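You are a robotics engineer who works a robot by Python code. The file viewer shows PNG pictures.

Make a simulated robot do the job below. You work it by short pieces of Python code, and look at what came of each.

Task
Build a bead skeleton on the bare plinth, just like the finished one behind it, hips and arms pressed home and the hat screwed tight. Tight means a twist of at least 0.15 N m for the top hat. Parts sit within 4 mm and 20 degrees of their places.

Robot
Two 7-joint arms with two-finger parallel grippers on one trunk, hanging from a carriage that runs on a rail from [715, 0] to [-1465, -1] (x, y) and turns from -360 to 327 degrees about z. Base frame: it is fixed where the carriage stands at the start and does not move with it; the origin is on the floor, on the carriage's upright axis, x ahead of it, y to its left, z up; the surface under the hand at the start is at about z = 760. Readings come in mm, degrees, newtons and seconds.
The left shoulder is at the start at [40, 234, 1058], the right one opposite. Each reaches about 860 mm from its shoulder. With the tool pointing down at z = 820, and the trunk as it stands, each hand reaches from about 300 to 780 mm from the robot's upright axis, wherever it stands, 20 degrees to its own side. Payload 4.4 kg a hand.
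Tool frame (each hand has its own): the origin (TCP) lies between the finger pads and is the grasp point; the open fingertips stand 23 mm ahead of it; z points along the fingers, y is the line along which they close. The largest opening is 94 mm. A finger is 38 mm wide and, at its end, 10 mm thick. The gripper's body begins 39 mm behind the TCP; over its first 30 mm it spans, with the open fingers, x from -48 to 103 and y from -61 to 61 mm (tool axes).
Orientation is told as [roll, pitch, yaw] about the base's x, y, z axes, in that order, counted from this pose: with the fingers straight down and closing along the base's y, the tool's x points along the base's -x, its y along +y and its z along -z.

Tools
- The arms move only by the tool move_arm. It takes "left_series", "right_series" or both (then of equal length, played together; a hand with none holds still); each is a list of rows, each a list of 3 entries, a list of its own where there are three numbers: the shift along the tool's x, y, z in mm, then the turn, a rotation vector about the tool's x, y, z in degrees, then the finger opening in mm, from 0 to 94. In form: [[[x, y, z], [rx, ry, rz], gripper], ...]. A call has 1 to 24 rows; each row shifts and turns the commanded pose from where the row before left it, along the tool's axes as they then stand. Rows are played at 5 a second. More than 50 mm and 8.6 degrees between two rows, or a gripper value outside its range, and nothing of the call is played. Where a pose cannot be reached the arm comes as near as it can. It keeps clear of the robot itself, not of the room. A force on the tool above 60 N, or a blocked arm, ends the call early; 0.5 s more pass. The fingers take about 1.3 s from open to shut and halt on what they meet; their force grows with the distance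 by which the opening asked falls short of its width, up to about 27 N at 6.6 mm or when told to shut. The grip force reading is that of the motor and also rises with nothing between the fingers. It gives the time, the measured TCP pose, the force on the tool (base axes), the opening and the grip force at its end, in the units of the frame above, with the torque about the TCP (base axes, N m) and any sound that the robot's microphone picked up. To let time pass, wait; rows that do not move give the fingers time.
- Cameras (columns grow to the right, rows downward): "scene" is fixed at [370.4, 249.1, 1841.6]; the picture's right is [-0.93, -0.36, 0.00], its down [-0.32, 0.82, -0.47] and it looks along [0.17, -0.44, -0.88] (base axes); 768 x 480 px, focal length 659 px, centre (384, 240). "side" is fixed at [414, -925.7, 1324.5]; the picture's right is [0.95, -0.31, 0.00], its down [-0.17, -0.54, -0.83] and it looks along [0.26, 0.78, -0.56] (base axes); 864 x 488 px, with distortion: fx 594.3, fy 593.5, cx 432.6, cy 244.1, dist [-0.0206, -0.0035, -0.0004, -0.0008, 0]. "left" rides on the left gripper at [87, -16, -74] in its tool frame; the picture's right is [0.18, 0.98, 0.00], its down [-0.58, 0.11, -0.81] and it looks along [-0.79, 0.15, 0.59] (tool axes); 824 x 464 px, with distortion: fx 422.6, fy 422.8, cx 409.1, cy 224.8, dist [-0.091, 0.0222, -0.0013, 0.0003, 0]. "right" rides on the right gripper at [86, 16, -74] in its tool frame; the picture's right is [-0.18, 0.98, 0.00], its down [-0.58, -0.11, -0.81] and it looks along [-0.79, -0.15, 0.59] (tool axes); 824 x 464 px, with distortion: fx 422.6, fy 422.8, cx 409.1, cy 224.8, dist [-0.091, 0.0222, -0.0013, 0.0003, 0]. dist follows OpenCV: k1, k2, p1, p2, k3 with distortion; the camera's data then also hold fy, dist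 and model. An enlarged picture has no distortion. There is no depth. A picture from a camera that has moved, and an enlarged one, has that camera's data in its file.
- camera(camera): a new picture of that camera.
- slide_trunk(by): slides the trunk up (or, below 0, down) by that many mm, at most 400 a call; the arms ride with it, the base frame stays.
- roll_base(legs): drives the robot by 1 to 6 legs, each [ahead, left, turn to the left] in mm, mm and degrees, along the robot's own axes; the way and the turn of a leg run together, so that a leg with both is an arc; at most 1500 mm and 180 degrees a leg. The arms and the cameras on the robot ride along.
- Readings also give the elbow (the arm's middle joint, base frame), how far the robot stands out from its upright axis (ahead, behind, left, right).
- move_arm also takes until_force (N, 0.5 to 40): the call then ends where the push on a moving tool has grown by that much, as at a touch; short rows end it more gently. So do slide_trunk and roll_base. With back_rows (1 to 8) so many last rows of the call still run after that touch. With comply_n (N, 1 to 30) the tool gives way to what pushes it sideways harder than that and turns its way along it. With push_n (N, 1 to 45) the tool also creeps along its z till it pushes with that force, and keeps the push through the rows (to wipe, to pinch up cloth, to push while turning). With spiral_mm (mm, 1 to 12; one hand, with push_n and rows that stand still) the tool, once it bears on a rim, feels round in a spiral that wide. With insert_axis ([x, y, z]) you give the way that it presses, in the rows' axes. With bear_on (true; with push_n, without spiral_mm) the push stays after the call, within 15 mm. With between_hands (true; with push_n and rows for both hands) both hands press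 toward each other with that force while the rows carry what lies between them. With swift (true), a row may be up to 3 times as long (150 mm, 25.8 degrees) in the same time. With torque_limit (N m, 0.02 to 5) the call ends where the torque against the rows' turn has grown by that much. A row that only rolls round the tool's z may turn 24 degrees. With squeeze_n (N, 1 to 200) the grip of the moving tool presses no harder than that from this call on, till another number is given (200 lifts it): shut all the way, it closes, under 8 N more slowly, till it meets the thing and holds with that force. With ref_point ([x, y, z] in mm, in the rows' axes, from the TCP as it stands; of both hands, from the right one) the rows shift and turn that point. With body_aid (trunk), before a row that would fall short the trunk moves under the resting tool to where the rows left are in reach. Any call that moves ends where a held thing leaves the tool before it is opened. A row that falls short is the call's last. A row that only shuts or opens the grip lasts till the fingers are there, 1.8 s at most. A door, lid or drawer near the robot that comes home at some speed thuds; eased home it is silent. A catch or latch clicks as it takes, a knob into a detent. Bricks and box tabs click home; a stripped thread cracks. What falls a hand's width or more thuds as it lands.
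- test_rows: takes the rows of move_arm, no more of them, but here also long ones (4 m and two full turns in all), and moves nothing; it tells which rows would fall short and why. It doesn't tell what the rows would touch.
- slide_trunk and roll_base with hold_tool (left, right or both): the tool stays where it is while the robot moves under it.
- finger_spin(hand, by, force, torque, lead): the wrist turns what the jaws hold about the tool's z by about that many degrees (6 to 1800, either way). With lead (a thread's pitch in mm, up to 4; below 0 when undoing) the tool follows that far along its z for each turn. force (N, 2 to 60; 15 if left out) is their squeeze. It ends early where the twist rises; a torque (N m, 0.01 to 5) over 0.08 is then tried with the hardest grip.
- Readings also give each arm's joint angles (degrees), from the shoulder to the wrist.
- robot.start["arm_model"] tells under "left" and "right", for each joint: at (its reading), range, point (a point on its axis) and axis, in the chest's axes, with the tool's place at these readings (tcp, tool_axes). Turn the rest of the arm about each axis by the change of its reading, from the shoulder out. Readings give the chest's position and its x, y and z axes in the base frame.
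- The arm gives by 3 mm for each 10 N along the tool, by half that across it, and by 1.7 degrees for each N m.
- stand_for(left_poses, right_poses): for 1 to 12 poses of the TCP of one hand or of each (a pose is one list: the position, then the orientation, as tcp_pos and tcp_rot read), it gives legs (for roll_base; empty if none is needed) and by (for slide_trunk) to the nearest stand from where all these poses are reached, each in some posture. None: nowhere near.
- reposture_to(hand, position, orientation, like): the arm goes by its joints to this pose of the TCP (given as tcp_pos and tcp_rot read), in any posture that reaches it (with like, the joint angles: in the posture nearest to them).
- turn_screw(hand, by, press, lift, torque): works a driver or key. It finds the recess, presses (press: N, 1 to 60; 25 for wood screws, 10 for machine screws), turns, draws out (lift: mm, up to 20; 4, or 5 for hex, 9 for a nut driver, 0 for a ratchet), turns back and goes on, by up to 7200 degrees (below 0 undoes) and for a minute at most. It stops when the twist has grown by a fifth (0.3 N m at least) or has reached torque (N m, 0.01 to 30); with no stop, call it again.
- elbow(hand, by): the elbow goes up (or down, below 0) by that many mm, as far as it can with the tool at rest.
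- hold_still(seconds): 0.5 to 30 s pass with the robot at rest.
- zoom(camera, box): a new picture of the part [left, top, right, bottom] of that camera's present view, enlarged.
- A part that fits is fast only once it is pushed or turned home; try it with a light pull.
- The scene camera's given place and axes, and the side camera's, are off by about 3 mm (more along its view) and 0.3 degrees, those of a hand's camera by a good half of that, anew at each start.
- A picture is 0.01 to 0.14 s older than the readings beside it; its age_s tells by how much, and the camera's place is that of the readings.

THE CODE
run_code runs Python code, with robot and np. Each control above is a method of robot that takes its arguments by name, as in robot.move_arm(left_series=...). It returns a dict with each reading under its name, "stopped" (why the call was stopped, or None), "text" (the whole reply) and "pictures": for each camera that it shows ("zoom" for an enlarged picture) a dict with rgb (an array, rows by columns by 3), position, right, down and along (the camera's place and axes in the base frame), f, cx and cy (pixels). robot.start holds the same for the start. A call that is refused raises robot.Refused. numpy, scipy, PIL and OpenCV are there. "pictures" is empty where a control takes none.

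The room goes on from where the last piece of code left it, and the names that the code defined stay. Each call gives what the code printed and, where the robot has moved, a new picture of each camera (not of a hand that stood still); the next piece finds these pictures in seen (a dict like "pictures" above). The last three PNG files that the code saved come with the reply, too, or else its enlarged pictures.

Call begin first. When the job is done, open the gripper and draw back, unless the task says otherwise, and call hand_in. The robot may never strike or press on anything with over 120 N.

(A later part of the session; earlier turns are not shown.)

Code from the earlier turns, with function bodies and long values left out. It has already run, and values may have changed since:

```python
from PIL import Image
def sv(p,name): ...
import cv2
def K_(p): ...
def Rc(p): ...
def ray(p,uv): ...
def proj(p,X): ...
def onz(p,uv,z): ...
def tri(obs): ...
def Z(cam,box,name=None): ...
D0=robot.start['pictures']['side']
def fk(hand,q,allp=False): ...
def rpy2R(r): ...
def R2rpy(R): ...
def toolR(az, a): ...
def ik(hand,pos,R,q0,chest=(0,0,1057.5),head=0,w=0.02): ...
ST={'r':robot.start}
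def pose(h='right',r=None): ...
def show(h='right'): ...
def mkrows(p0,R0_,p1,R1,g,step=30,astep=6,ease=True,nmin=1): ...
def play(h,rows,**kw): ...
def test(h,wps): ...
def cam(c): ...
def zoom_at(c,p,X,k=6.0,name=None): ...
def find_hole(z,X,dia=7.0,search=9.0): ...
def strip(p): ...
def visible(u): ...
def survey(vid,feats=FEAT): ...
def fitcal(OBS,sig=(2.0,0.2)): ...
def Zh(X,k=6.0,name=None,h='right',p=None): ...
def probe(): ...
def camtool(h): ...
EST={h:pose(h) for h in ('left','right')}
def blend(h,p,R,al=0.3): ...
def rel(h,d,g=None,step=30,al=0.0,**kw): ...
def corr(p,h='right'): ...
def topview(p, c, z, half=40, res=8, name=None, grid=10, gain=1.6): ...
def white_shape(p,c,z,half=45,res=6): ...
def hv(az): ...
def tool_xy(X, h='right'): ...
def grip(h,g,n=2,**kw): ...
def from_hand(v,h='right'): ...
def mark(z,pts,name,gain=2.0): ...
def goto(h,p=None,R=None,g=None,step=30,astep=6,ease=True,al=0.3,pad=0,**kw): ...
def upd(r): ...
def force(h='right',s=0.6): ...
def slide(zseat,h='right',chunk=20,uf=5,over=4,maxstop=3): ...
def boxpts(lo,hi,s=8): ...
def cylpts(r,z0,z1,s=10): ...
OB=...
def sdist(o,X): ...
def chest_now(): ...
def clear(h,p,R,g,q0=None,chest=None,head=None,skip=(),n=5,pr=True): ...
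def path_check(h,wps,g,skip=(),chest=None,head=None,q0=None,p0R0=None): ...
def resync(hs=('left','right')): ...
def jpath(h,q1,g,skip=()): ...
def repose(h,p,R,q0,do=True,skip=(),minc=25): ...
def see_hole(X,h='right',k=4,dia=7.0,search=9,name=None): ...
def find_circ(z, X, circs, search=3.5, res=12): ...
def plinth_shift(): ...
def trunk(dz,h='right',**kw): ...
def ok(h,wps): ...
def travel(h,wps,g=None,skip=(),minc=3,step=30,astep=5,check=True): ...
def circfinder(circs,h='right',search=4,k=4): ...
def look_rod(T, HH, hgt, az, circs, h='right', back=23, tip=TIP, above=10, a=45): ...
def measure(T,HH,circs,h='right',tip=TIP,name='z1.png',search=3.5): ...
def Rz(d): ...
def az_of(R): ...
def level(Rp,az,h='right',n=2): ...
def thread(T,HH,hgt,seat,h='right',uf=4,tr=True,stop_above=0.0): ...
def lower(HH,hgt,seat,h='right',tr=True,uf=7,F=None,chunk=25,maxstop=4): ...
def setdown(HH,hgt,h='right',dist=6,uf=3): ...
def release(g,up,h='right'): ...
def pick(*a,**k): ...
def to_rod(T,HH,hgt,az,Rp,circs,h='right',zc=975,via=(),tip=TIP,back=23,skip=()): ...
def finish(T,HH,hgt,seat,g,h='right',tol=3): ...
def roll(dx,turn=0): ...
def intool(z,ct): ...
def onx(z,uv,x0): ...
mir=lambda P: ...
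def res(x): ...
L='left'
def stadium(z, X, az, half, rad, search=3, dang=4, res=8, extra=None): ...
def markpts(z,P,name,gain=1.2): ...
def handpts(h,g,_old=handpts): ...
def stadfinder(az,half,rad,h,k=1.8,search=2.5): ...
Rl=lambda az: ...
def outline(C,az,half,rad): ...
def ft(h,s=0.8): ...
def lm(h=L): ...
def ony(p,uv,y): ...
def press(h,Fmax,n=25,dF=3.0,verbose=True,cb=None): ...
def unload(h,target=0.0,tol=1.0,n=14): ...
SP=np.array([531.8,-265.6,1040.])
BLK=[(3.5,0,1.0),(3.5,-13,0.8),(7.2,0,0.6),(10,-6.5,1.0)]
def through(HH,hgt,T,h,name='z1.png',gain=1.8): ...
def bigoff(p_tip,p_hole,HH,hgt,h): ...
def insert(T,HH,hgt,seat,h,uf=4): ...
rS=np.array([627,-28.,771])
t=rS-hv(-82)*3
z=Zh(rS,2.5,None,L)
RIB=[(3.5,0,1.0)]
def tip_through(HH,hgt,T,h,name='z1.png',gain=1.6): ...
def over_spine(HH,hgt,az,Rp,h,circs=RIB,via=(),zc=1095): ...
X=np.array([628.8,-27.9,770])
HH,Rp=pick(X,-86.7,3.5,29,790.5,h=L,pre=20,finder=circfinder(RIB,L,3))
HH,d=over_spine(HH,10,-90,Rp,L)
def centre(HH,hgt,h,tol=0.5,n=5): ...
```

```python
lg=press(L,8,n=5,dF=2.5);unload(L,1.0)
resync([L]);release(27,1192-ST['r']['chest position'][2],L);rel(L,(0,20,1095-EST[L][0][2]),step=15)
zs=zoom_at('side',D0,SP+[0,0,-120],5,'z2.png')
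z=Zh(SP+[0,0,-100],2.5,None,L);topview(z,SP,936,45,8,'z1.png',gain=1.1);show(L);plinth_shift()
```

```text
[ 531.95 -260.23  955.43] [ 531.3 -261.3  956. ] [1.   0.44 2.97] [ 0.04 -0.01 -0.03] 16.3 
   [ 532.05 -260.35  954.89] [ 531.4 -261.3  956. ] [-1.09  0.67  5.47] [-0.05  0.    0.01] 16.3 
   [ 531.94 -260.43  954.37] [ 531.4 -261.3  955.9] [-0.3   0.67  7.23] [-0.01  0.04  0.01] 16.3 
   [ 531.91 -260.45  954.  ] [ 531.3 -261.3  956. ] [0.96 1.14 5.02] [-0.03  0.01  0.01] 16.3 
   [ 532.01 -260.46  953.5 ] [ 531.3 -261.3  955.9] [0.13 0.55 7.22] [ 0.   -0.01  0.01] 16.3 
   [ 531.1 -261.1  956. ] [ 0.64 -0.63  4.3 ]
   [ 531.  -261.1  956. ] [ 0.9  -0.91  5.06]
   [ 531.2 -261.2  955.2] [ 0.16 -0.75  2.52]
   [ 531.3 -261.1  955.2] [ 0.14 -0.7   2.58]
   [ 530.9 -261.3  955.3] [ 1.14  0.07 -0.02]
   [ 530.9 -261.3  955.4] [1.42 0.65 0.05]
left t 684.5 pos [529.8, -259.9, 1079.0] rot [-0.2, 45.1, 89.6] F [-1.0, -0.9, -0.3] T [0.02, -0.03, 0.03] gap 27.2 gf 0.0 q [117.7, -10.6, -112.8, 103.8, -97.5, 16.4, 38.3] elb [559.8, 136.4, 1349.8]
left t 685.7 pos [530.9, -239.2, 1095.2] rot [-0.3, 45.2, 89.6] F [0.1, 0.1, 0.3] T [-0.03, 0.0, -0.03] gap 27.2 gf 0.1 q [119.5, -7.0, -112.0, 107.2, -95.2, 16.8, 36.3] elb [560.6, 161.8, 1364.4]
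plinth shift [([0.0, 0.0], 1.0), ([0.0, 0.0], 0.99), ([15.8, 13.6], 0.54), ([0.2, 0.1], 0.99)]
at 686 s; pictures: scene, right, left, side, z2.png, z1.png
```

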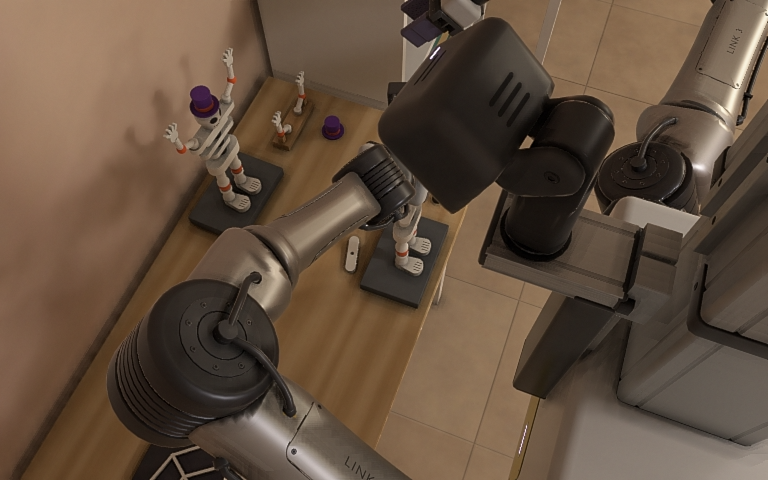

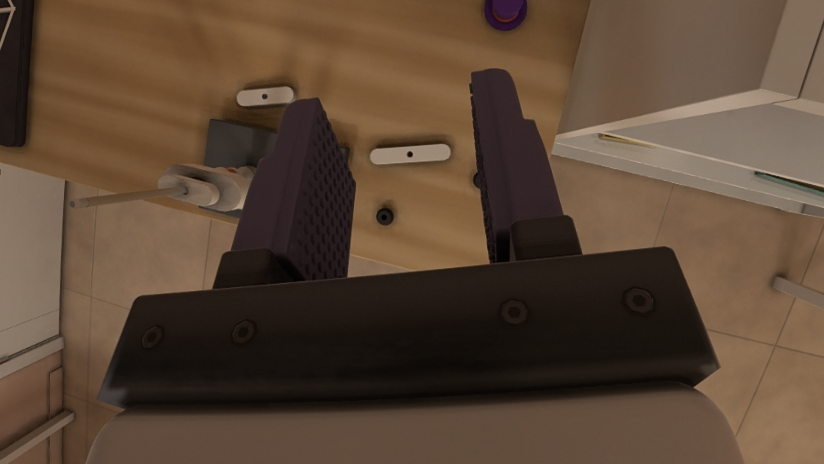

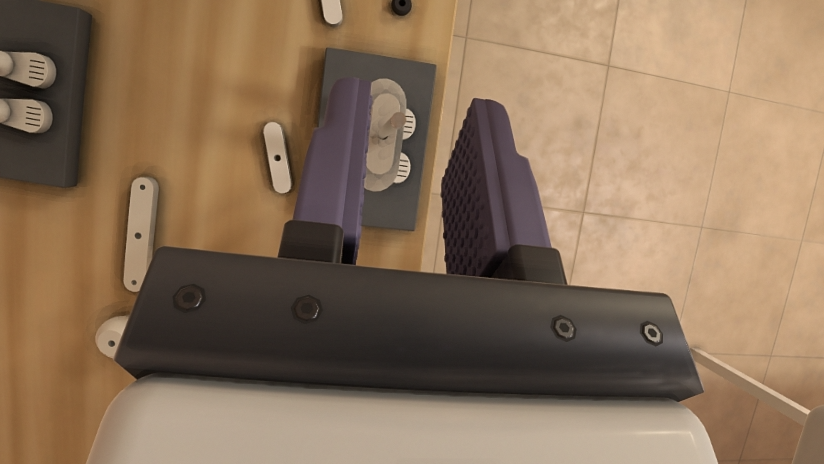

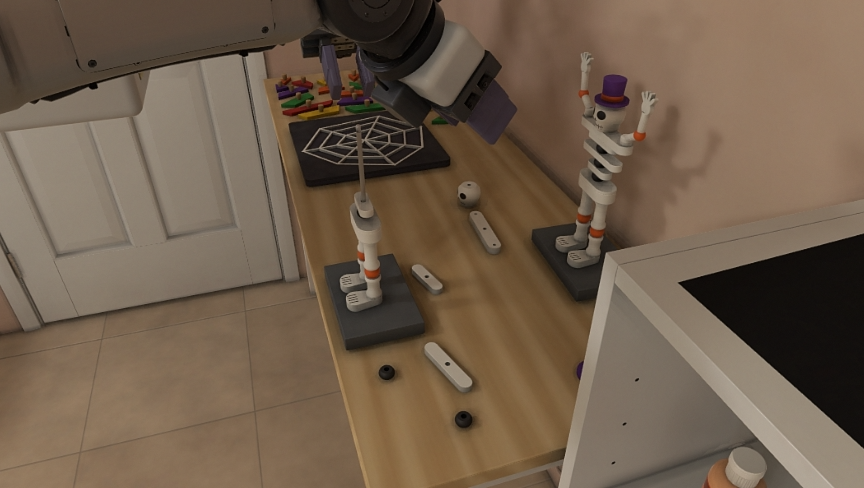

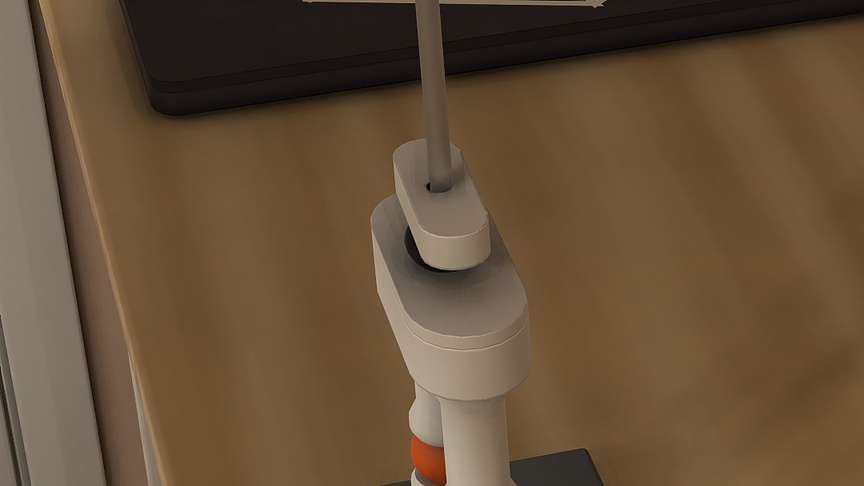

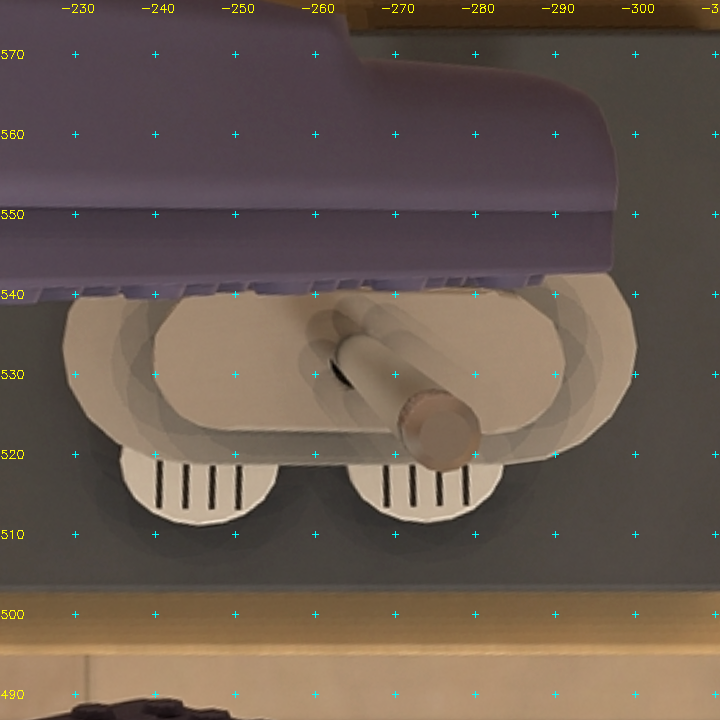

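```python
OB['skel']=('b',[515,-305,783],[547,-226,937])
travel(L,[((560,-120,1120),toolR(-80,45)),((620,170,1130),toolR(-55,45))],g=40)
r=upd(robot.elbow(hand=L,by=-150));show(L)
roll(-120)
R_='right';show(R_)
bB=np.array([517.5,-407,773.]);t=bB-hv(45)*3
ok(R_,[((t[0],t[1],1100),toolR(45,45)),((t[0],t[1],789),toolR(45,45))])
travel(R_,[((t[0],t[1]-20,1100),toolR(45,45)),((t[0],t[1],865),toolR(45,45))],g=50);show(R_)
clear(R_,(t[0],t[1],790.5),toolR(45,45),31,skip=('blackB',))
z=Zh(bB,4,None,R_);X,sc=find_circ(z,bB,BLK,5);print(X,sc)
mark(z,[(X,7,(0,255,0)),(X-[0,0,6.5],20,(255,0,0))],'z1.png',2.0)
```

```text
clear [(48, 'fing-spine'), (109, 'body-spine'), (132, 'fing-skel'), (170, 'wrist-spine')]
left t 692.1 pos [621.0, 170.5, 1130.3] rot [0.1, 45.1, 125.3] F [0.6, -0.4, -0.6] T [0.0, 0.02, 0.02] gap 40.7 gf 0.1 q [74.7, 61.8, -61.5, 135.3, -98.1, 62.4, 19.0] elb [428.3, 551.6, 1152.9]
  base [72.6, 2.4, 0.4] [72.1, -0.5, 1192.2]
right t 693.7 pos [468.5, -471.0, 1135.0] rot [-0.2, 45.1, -160.1] F [0.0, 0.0, -0.5] T [-0.02, 0.0, 0.0] gap 40.7 gf 0.0 q [62.0, 106.6, -57.6, 125.9, -82.1, 44.8, 2.2] elb [47.3, -601.7, 1241.7]
  clear [(58, 'fing-skel'), (62, 'fing-blackB'), (62, 'fing-plinth'), (70, 'fing-ribL')]
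right t 697.4 pos [513.5, -409.5, 863.7] rot [0.0, 45.2, -135.3] F [0.3, 0.1, -1.1] T [-0.04, -0.01, 0.0] gap 49.4 gf 0.1 q [41.4, 82.6, -73.7, 108.4, -74.7, 20.8, -41.7] elb [170.8, -601.4, 1138.3]
  q [ 33.  76. -72. 100. -67.  17. -55.] err 0.0 elb [ 189. -590. 1097.] [(21, 'fing', 'plinth'), (22, 'fing', 'ribL'), (33, 'body', 'table'), (59, 'body', 'plinth'), (60, 'body', 'ribL')]
[ 518.92 -408.08  773.  ] 4.106527805328369
at 697 s; pictures: scene, right, left, side, z1.png
```

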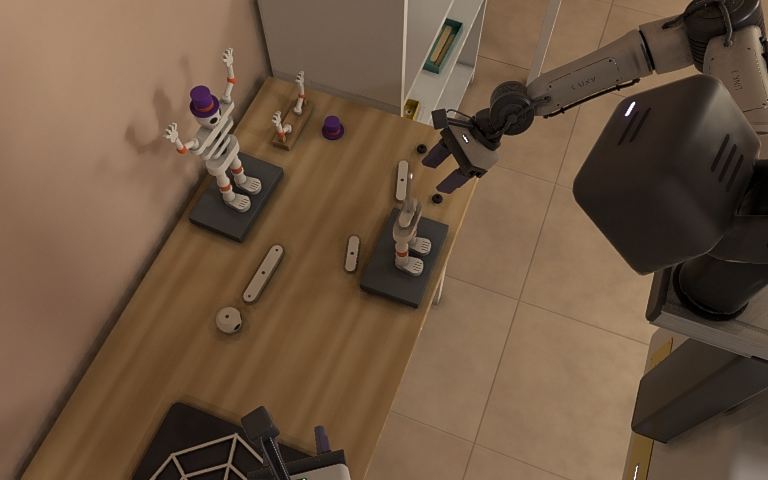

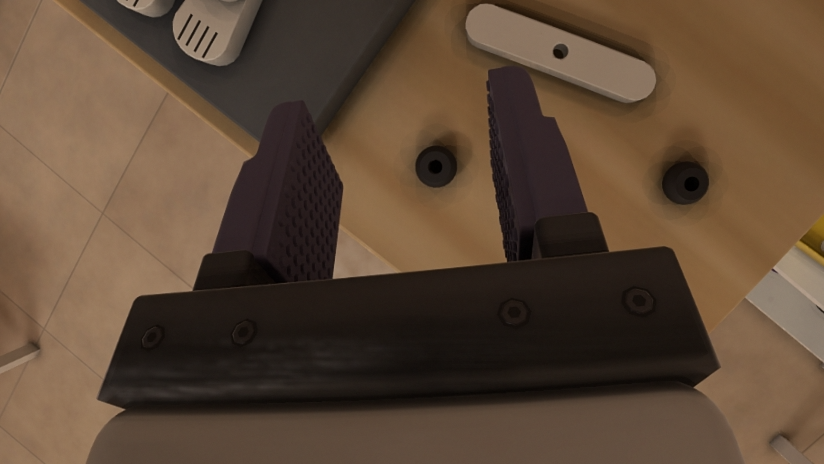

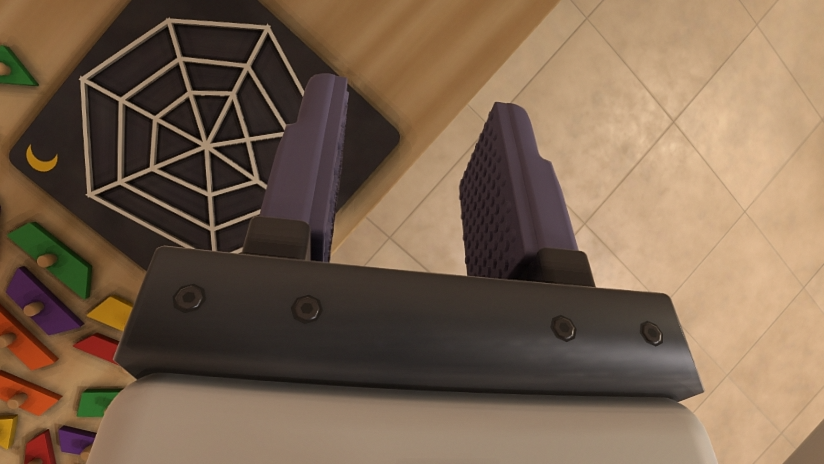

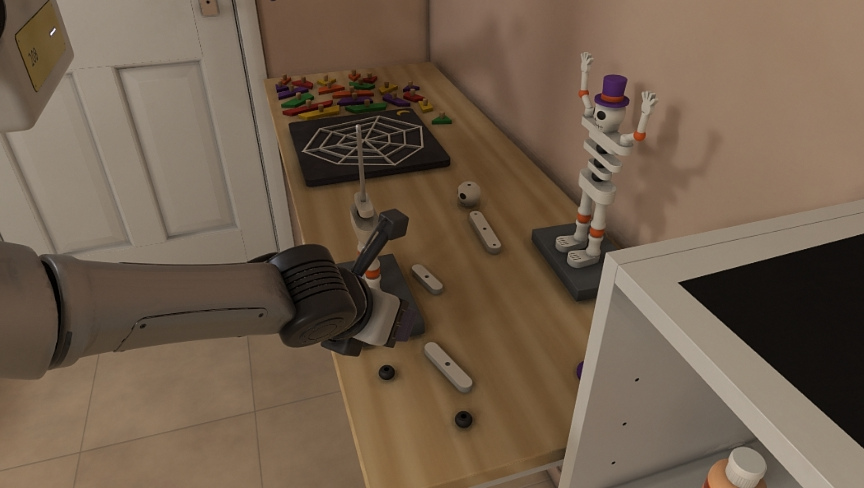

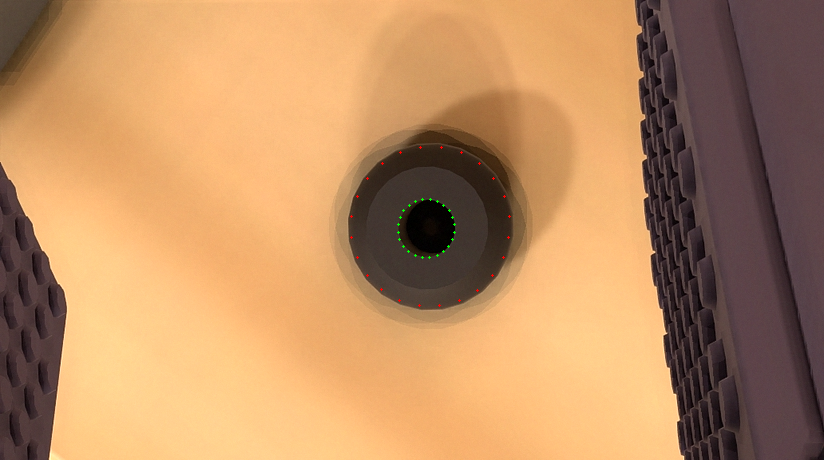

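```python
BLK=[(3.5,0,1.0),(3.5,-12,0.8),(7.3,0,0.6),(10.1,-6,1.0)];X[2]=772
HH,Rp=pick(X,45,3.0,31,790.5,h=R_,pre=22,finder=circfinder(BLK,R_,3));del OB['blackB']
for az in (30,60,90): clear(R_,SP+[0,0,35],toolR(az,45),19,n=1)
HH,d=over_spine(HH,12,80,Rp,R_,BLK)
print(centre(HH,12,R_))
```

```text
seen [ 516.25 -406.67  772.  ] [  2.16   3.26 -40.54]
STOPPED: stopped in row 9 (right hand): the force on the tool changed by as much as was asked; the comma
  touch at 787.7 expected 789.5
  before grip [  1.6   -0.36 -17.96]
right t 707.4 pos [517.0, -409.8, 790.8] rot [0.5, 44.7, -135.0] F [-0.6, 0.3, -1.0] T [0.01, 0.0, 0.0] gap 17.7 gf 27.0 q [38.5, 75.9, -77.9, 99.8, -67.0, 15.6, -54.1] elb [192.1, -588.9, 1096.3]
  gripped [ -0.82  -0.19 -17.96]
right t 708.7 pos [515.5, -410.1, 819.8] rot [0.5, 44.7, -135.0] F [-1.3, -0.1, -0.2] T [0.0, -0.02, 0.0] gap 17.7 gf 27.1 q [41.6, 78.7, -78.4, 103.5, -71.2, 17.2, -48.0] elb [186.8, -595.3, 1117.2]
  q [  63.   73.  -60.  135. -116.   59.   34.] err 0.0 elb [ 242. -585. 1144.] [(7, 'fing', 'spine')]
  q [ 70.  75. -67. 125. -82.  52. -14.] err 0.0 elb [ 237. -588. 1159.] [(7, 'fing', 'spine')]
  q [ 71.  69. -67. 113. -60.  68. -53.] err 0.0 elb [ 271. -573. 1151.] [(7, 'fing', 'spine')]
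  clear [(24, 'fing-spine'), (58, 'fing-plinth'), (63, 'fing-ribL'), (75, 'body-spine')]
  tilt left [-0.11 -0.05 -0.42]
  hole in hand [ -0.8   -0.27 -17.96] 3.2
right t 716.0 pos [532.0, -264.9, 1075.1] rot [0.5, 44.8, -99.3] F [0.4, -0.6, -0.1] T [-0.03, 0.02, -0.03] gap 17.7 gf 26.8 q [66.0, 69.9, -60.3, 116.1, -66.6, 63.9, -40.8] elb [260.3, -576.9, 1136.1]
  tip off by [-1.23 -0.61  0.  ] 197.9
  tip off by [-1.23 -0.61  0.  ] 198.3
  tip off by [-1.45 -0.54  0.  ] 214.4
  tip off by [ 0.89 -0.69  0.  ] 124.9
  tip off by [-0.4  -0.12  0.  ] 170.9
True
at 717 s; pictures: scene, right, left, side, z1.png
```

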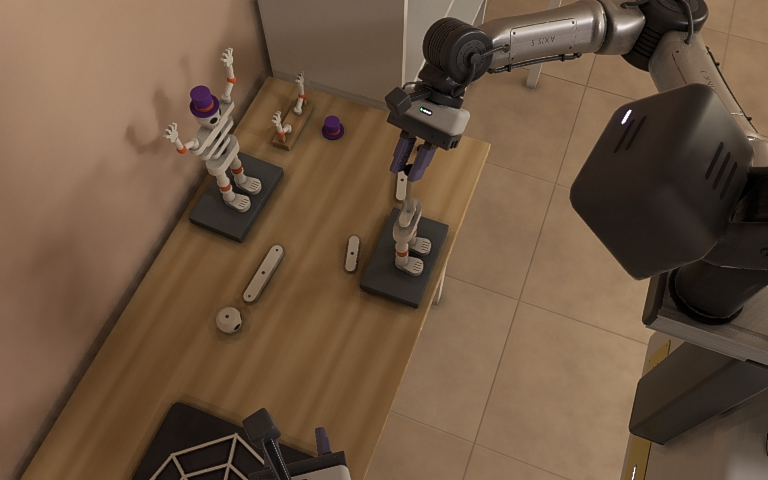

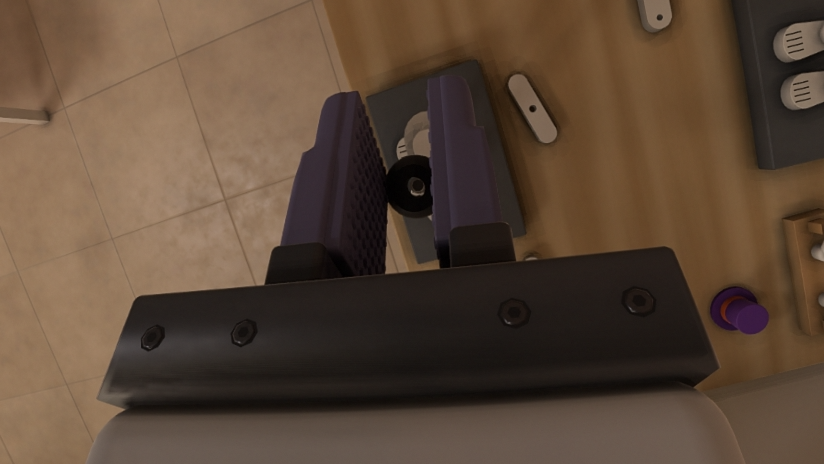

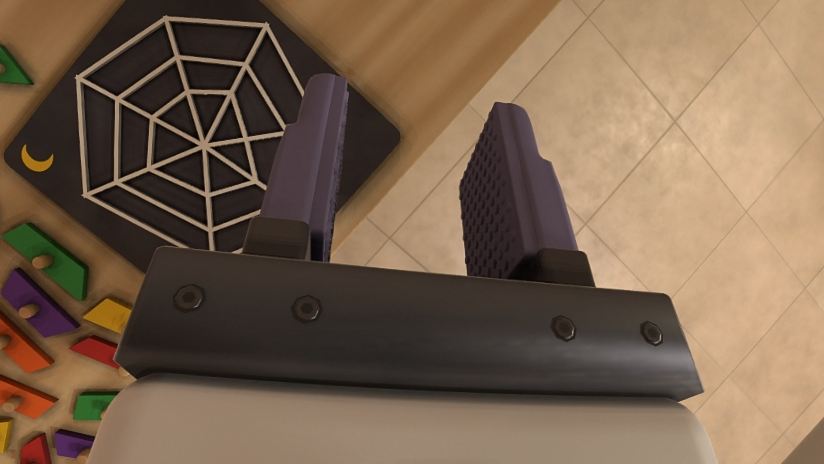

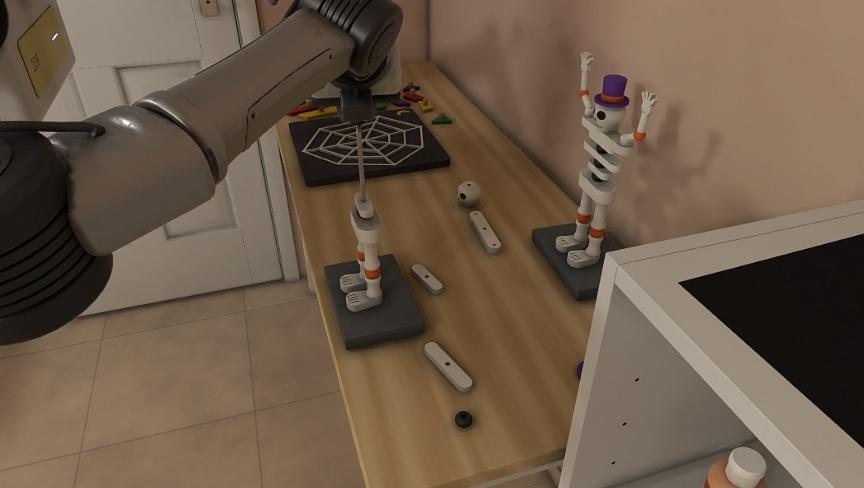

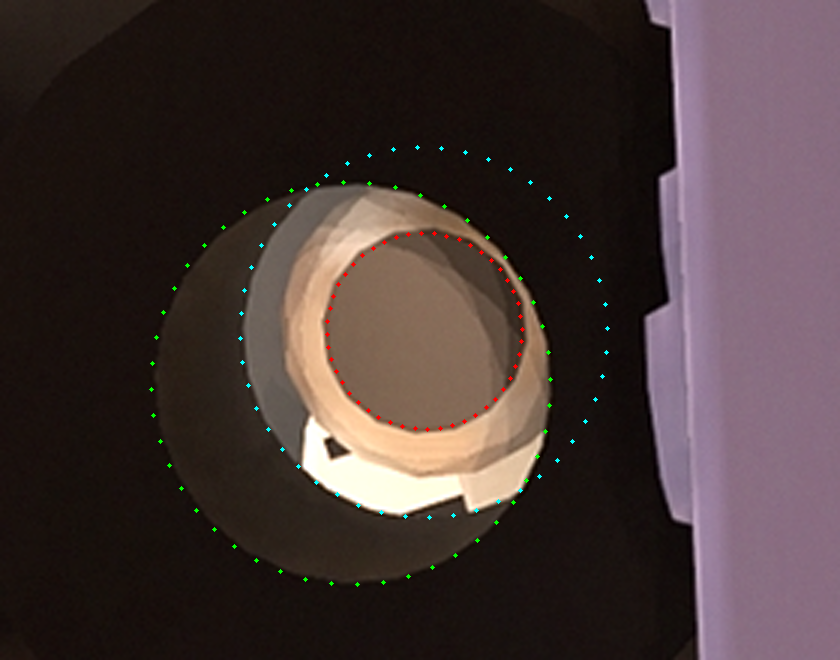

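```python
def insert(T,HH,hgt,seat,h,uf=3):
    zb=lambda: EST[h][0][2]+HH[2]-hgt
    r=trunk(T[2]-9-zb(),h,until_force=uf);st=r['stopped'];F=force(h);print('  bottom',round(zb(),1),F)
    if st and zb()>T[2]-3.5: tip_through(HH,hgt,T,h,'z2.png');raise RuntimeError('hit the tip')
    lower(HH,hgt,seat,h,F=F,uf=3,maxstop=5)
    st,z=setdown(HH,hgt,h)
    if not st or abs(z-seat)>3.6: raise RuntimeError('seat not as expected')
    return z
zb=insert(SP,HH,12,935.5,R_)
release(27,1192-ST['r']['chest position'][2],R_);rel(R_,(0,-20,1095-EST[R_][0][2]),step=15)
OB['skel']=('b',[515,-305,783],[547,-226,949])
rL=np.array([594,-421.5,770.])
travel(R_,[((590,-410,1050),toolR(80,45)),((594,-425,880),toolR(85,45))],g=60);show(R_)
z=Zh(rL,1.8,None,R_);sh_=white_shape(z,rL,770,half=55);print(sh_);topview(z,rL,770,55,7,'z1.png',gain=1.4)
t=rL-hv(sh_[1])*3.5
for a in (45,50): clear(R_,(t[0],t[1],790.5),toolR(sh_[1],a),29,skip=('ribL',),n=6)
```

```text
bottom 1031.0 [ 0.01 -0.18  0.09]
  bottom 1006.0 [ 532.7 -265.4 1036.6] [ 0.08 -0.2  -0.09]
  bottom 981.0 [ 531.6 -266.4 1010.9] [-0.04  0.14 -0.23]
  bottom 956.0 [ 530.7 -265.2  987.3] [ 0.28  0.03 -0.21]
  bottom 937.0 [ 531.2 -265.2  966.6] [0.19 0.3  0.12]
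STOPPED: stopped in row 5 (right hand): the force on the tool changed by as much as was asked; the comma
  set down, bottom at 936.0 True
right t 738.5 pos [529.7, -265.2, 1079.6] rot [0.3, 44.7, -100.1] F [0.1, 0.0, -0.6] T [0.0, 0.01, 0.0] gap 26.7 gf 0.1 q [66.8, 70.4, -61.4, 116.7, -66.7, 63.2, -40.3] elb [256.0, -578.6, 1146.2]
  clear [(24, 'wrist-cab'), (36, 'fore-cab'), (37, 'fing-spine'), (60, 'body-cab')]
right t 743.1 pos [592.4, -426.8, 876.1] rot [-0.2, 45.1, -95.8] F [0.2, 0.2, 0.2] T [0.0, 0.03, 0.02] gap 59.7 gf 0.1 q [49.7, 63.7, -63.4, 74.7, -56.7, 70.0, -90.2] elb [267.9, -558.1, 1078.0]
(array([ 595.26, -420.89]), np.float64(106.87609490151381), (np.float64(-46.36162062777732), np.float64(46.22800964307064)), (np.float64(-9.25782477026609), np.float64(8.97222820513177)))
  q [  51.   49.  -68.   50.  -61.   87. -118.] err 0.0 elb [ 330. -498. 1033.] [(0, 'wrist', 'cab'), (12, 'fore', 'cab'), (18, 'body', 'blackC'), (33, 'body', 'table'), (37, 'fing', 'blackC'), (45, 'fing', 'plinth')]
  q [  52.   51.  -69.   55.  -65.   83. -115.] err 0.0 elb [ 324. -506. 1040.] [(11, 'wrist', 'cab'), (23, 'fore', 'cab'), (24, 'body', 'blackC'), (39, 'body', 'table'), (40, 'fing', 'blackC'), (45, 'fing', 'plinth')]
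at 743 s; pictures: scene, right, left, side, z1.png
```

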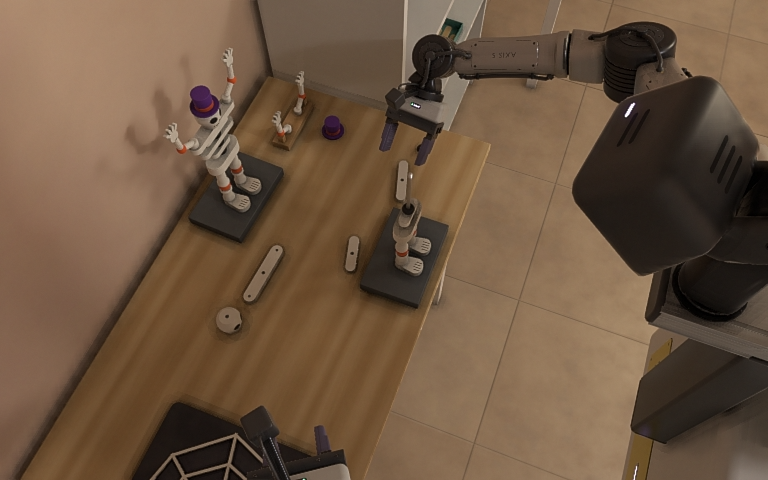

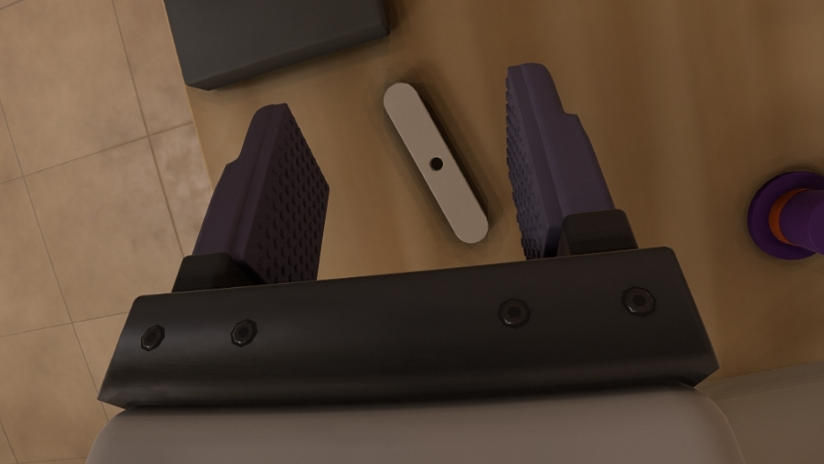

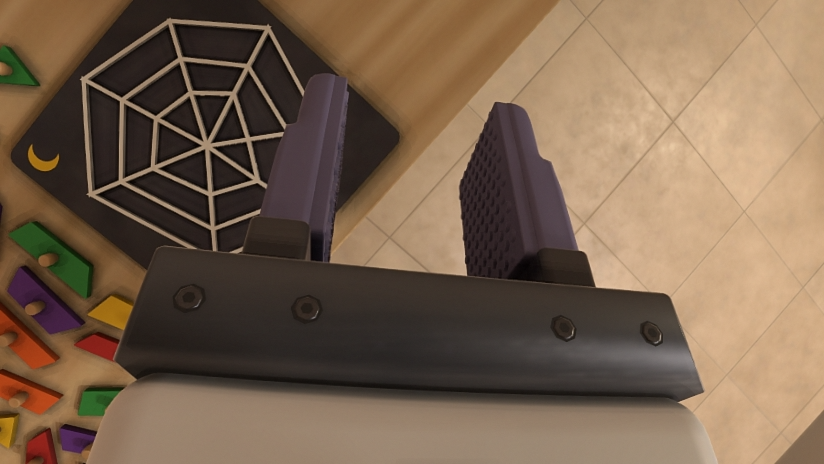

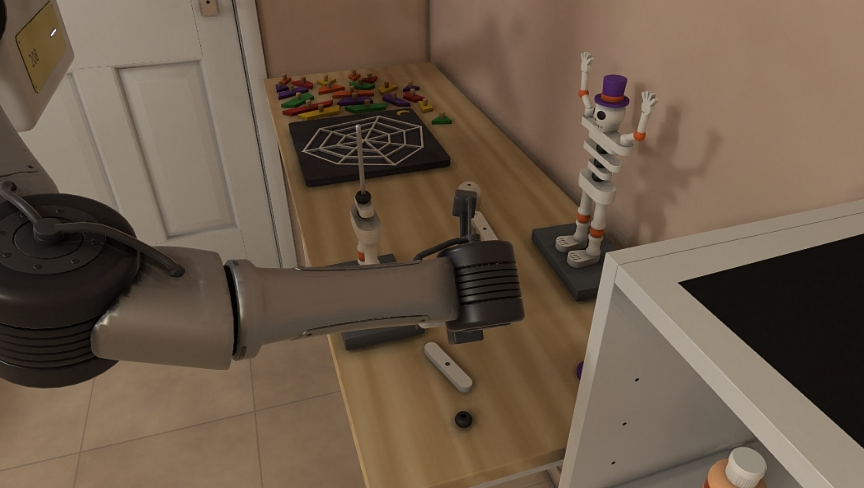

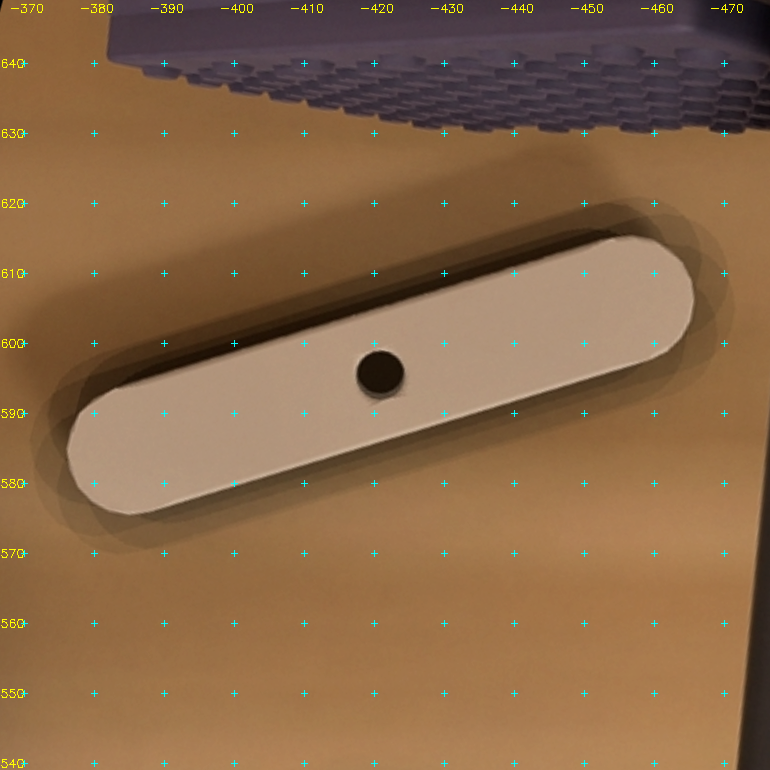

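```python
X=np.array([595.3,-420.9,770]);t=X-hv(106)*4
ok(R_,[((t[0],t[1],870),toolR(106,50)),((t[0],t[1],789),toolR(106,50))])
goto(R_,(t[0],t[1]+10,876),toolR(85,50),astep=3)
r=goto(R_,(t[0],t[1],870),toolR(106,50),astep=2,until_force=5);show(R_)
clear(R_,(t[0],t[1],790.5),toolR(106,50),29,skip=('ribL',),n=6)
Z('scene',[340,0,520,150],'z1.png');Z('side',[450,200,700,400],'z2.png')
```

```text
right t 747.2 pos [595.1, -425.2, 872.8] rot [0.0, 39.8, -74.2] F [-0.4, 0.1, -1.0] T [0.01, -0.01, -0.02] gap 59.7 gf 0.1 q [55.8, 57.4, -66.3, 67.1, -64.8, 85.9, -104.2] elb [307.7, -534.2, 1072.6]
  q [  51.   51.  -67.   55.  -66.   83. -114.] err 0.0 elb [ 323. -506. 1037.] [(10, 'wrist', 'cab'), (22, 'fore', 'cab'), (24, 'body', 'blackC'), (39, 'body', 'table'), (40, 'fing', 'blackC'), (46, 'fing', 'plinth')]
at 747 s; pictures: scene, right, side, z1.png, z2.png
```

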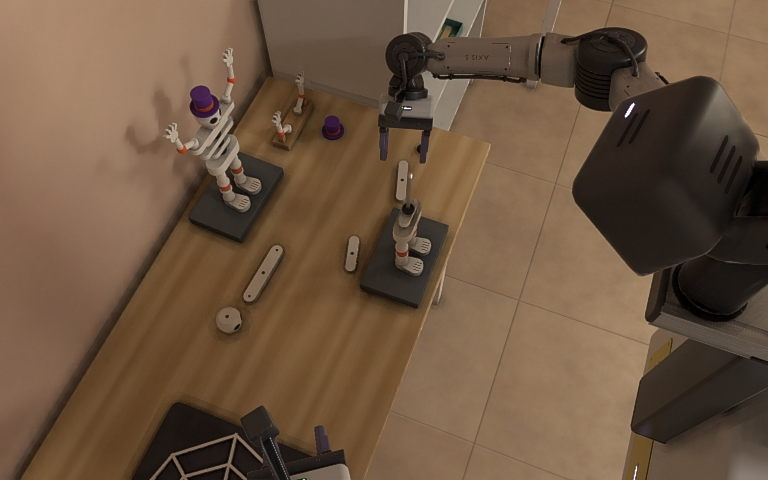

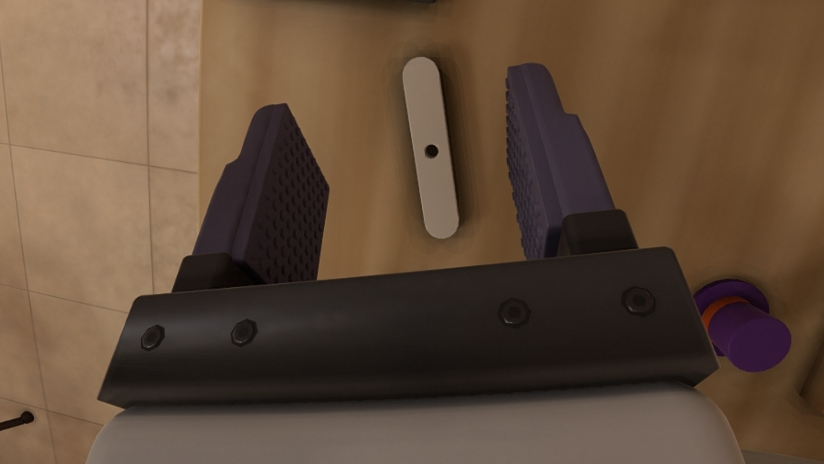

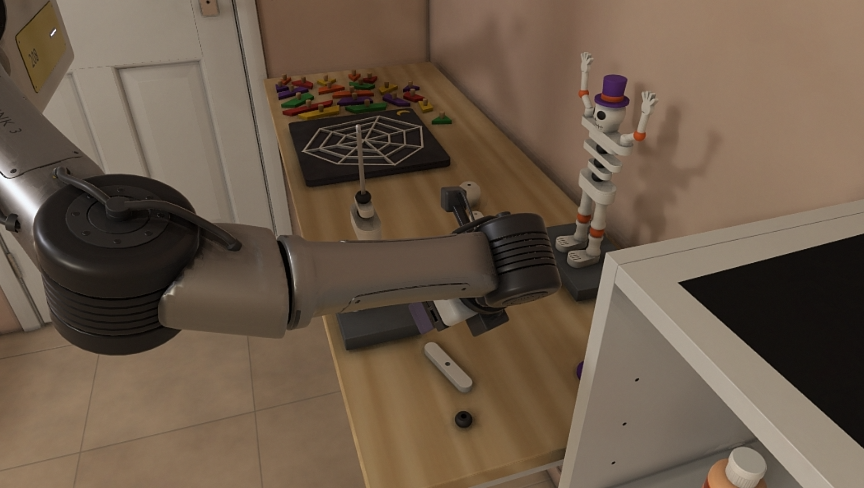

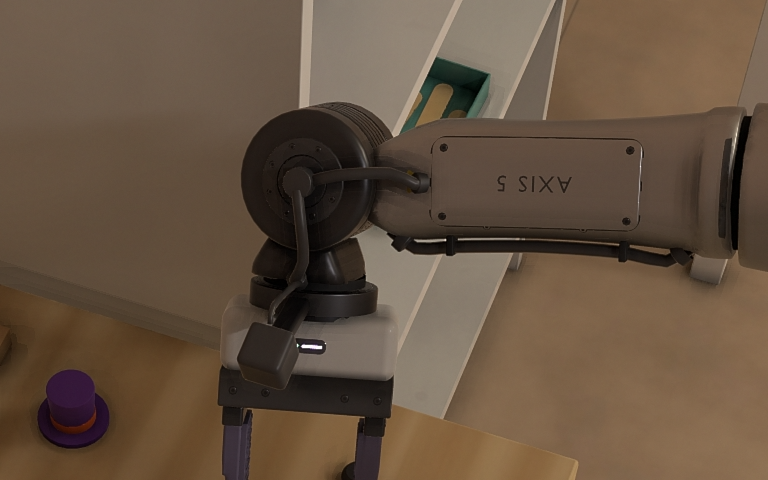

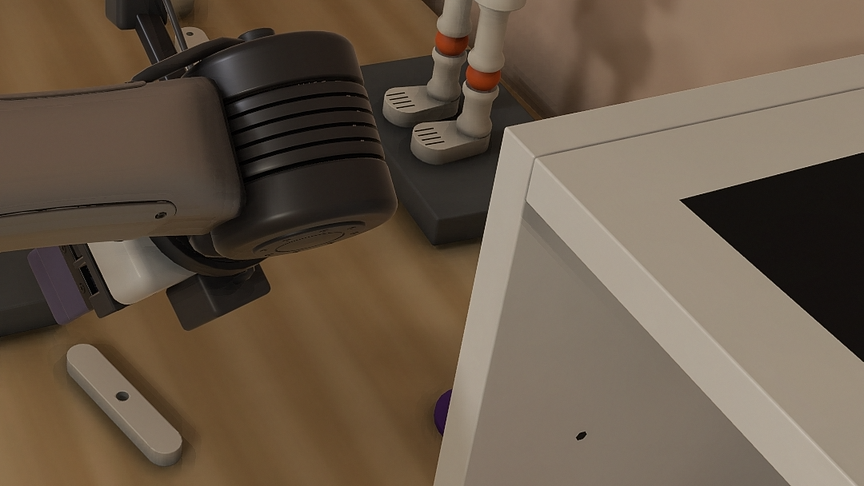

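```python
HH,Rp=pick(X,106.5,4.5,29,790.5,h=R_,a=50,pre=20,finder=circfinder(RIB,R_,4));del OB['ribL']
P=EST[R_][0];goto(R_,(P[0]-15,P[1]+10,880),Rz(90-az_of(Rp))@Rp,astep=3,step=15)
HH,d=over_spine(HH,10,90,Rp,R_)
print(centre(HH,10,R_))
```

```text
seen [ 594.97 -422.23  770.  ] [  3.07   0.66 -40.86]
STOPPED: stopped in row 8 (right hand): the force on the tool changed by as much as was asked; the comma
  touch at 789.7 expected 789.5
  before grip [  4.05  -0.64 -20.56]
right t 757.2 pos [596.4, -424.6, 791.5] rot [0.1, 39.8, -73.7] F [0.0, 0.3, -0.2] T [-0.01, -0.06, 0.05] gap 16.6 gf 27.4 q [51.1, 50.4, -67.1, 54.5, -66.4, 83.2, -113.9] elb [321.4, -503.8, 1038.7]
  gripped [  4.24  -0.23 -20.56]
right t 758.7 pos [597.4, -425.0, 820.6] rot [-0.1, 40.0, -73.5] F [0.3, -0.3, -1.2] T [-0.01, -0.05, -0.02] gap 16.6 gf 26.7 q [52.6, 53.0, -66.5, 59.3, -66.1, 84.6, -110.6] elb [315.8, -518.6, 1050.0]
  clear [(24, 'fing-spine'), (38, 'wrist-cab'), (50, 'fore-cab'), (76, 'body-cab')]
  tilt left [-0.1   0.15  0.3 ]
  hole in hand [  4.24  -0.31 -20.56] 4.3
right t 767.8 pos [532.2, -270.8, 1073.5] rot [0.3, 39.9, -90.1] F [0.0, 0.2, 0.1] T [-0.03, -0.01, -0.02] gap 16.6 gf 26.3 q [67.2, 67.1, -59.5, 112.8, -65.6, 74.1, -48.0] elb [274.8, -569.1, 1133.1]
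  tip off by [-0.44 -0.17  0.  ] 93.5
  tip off by [-0.44 -0.17  0.  ] 93.3
True
at 768 s; pictures: scene, right, left, side, z1.png
```

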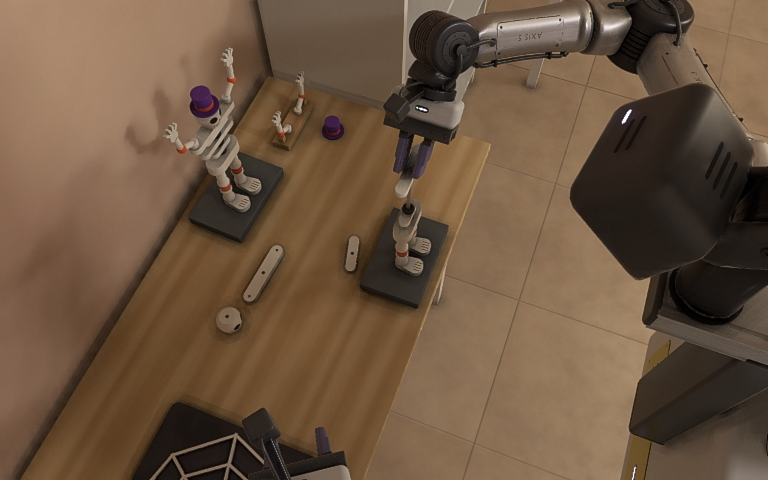

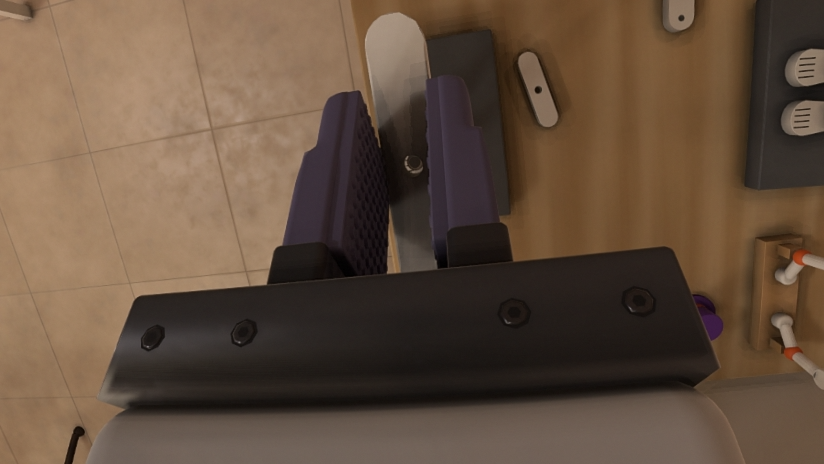

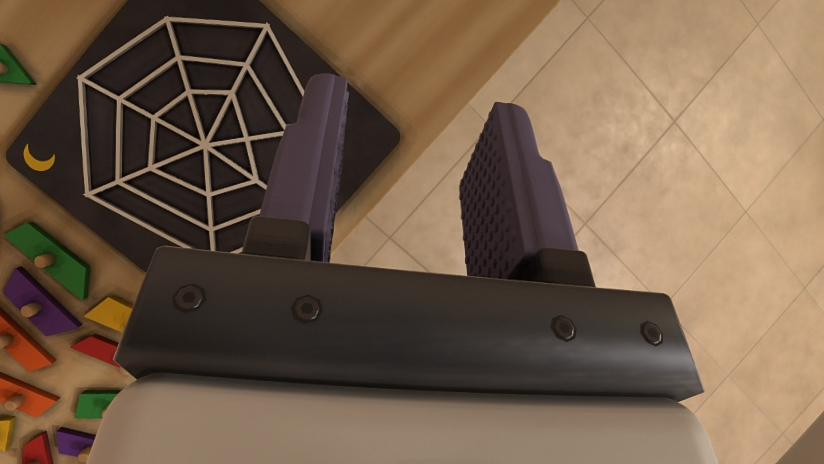

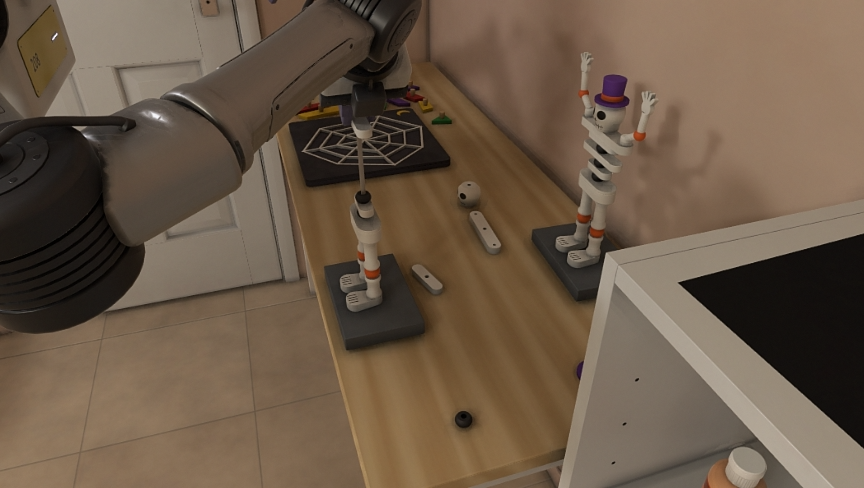

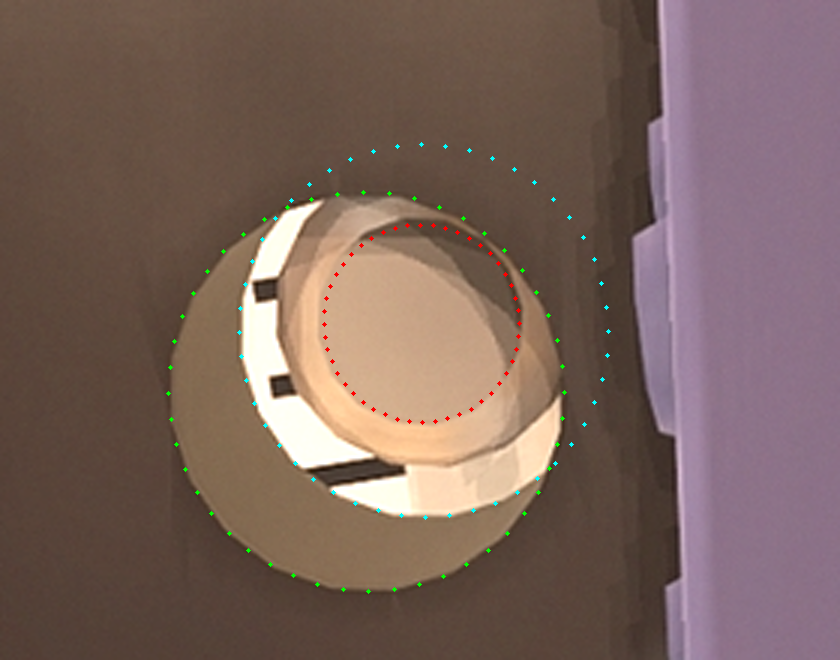

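```python
zb=insert(SP,HH,10,948,R_)
release(28,1192-ST['r']['chest position'][2],R_);rel(R_,(0,-20,1095-EST[R_][0][2]),step=15)
OB['skel']=('b',[515,-313,783],[547,-218,959])
bC=np.array([584,-506.,772]);t=bC-hv(30)*3.5
ok(R_,[((t[0],t[1],1050),toolR(30,45)),((t[0],t[1],789),toolR(30,45))])
travel(R_,[((550,-420,1095),toolR(45,45)),((t[0],t[1],1000),toolR(30,45)),((t[0],t[1],865),toolR(30,45))],g=50);show(R_)
clear(R_,(t[0],t[1],790.5),toolR(30,45),31,skip=('blackC',))
z=Zh(bC,4,None,R_);X,sc=find_circ(z,bC,BLK,5);print(X,sc)
mark(z,[(X,7,(0,255,0)),(X-[0,0,6],20,(255,0,0))],'z1.png',2.0)
zoom_at('side',D0,SP+[0,0,-100],5,'z2.png')
```

```text
STOPPED: the force on the tool changed by as much as was asked; the commanded pose is now the measured o
  bottom 1032.8 [ 0.07 -0.26  0.04]
STOPPED: the force on the tool changed by as much as was asked; the commanded pose is now the measured o
  bottom 1032.8 [ 531.8 -270.4 1063.4] [-0.31 -0.14  0.11]
STOPPED: the force on the tool changed by as much as was asked; the commanded pose is now the measured o
  bottom 1032.8 [ 531.8 -270.5 1063.4] [-0.06 -0.12  0.86]
STOPPED: the force on the tool changed by as much as was asked; the commanded pose is now the measured o
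  bottom 1032.8 [ 531.8 -270.6 1063.4] [0.17 0.27 0.36]
STOPPED: the force on the tool changed by as much as was asked; the commanded pose is now the measured o
  bottom 1032.8 [ 531.8 -270.6 1063.4] [-0.28  0.15  0.58]
STOPPED: the force on the tool changed by as much as was asked; the commanded pose is now the measured o
  bottom 1032.8 [ 531.8 -270.7 1063.4] [0.03 0.16 0.58]
Traceback (most recent call last):
  File "code91", line 2, in <module>
    zb=insert(SP,HH,10,948,R_)
  File "code88", line 6, in insert
    lower(HH,hgt,seat,h,F=F,uf=3,maxstop=5)
    ~~~~~^^^^^^^^^^^^^^^^^^^^^^^^^^^^^^^^^^
  File "code45", line 31, in lower
    if ns>=maxstop: raise RuntimeError('stuck on the rod')
                    ^^^^^^^^^^^^^^^^^^^^^^^^^^^^^^^^^^^^^^
RuntimeError: stuck on the rod
at 778 s; pictures: scene, right, left, side
```

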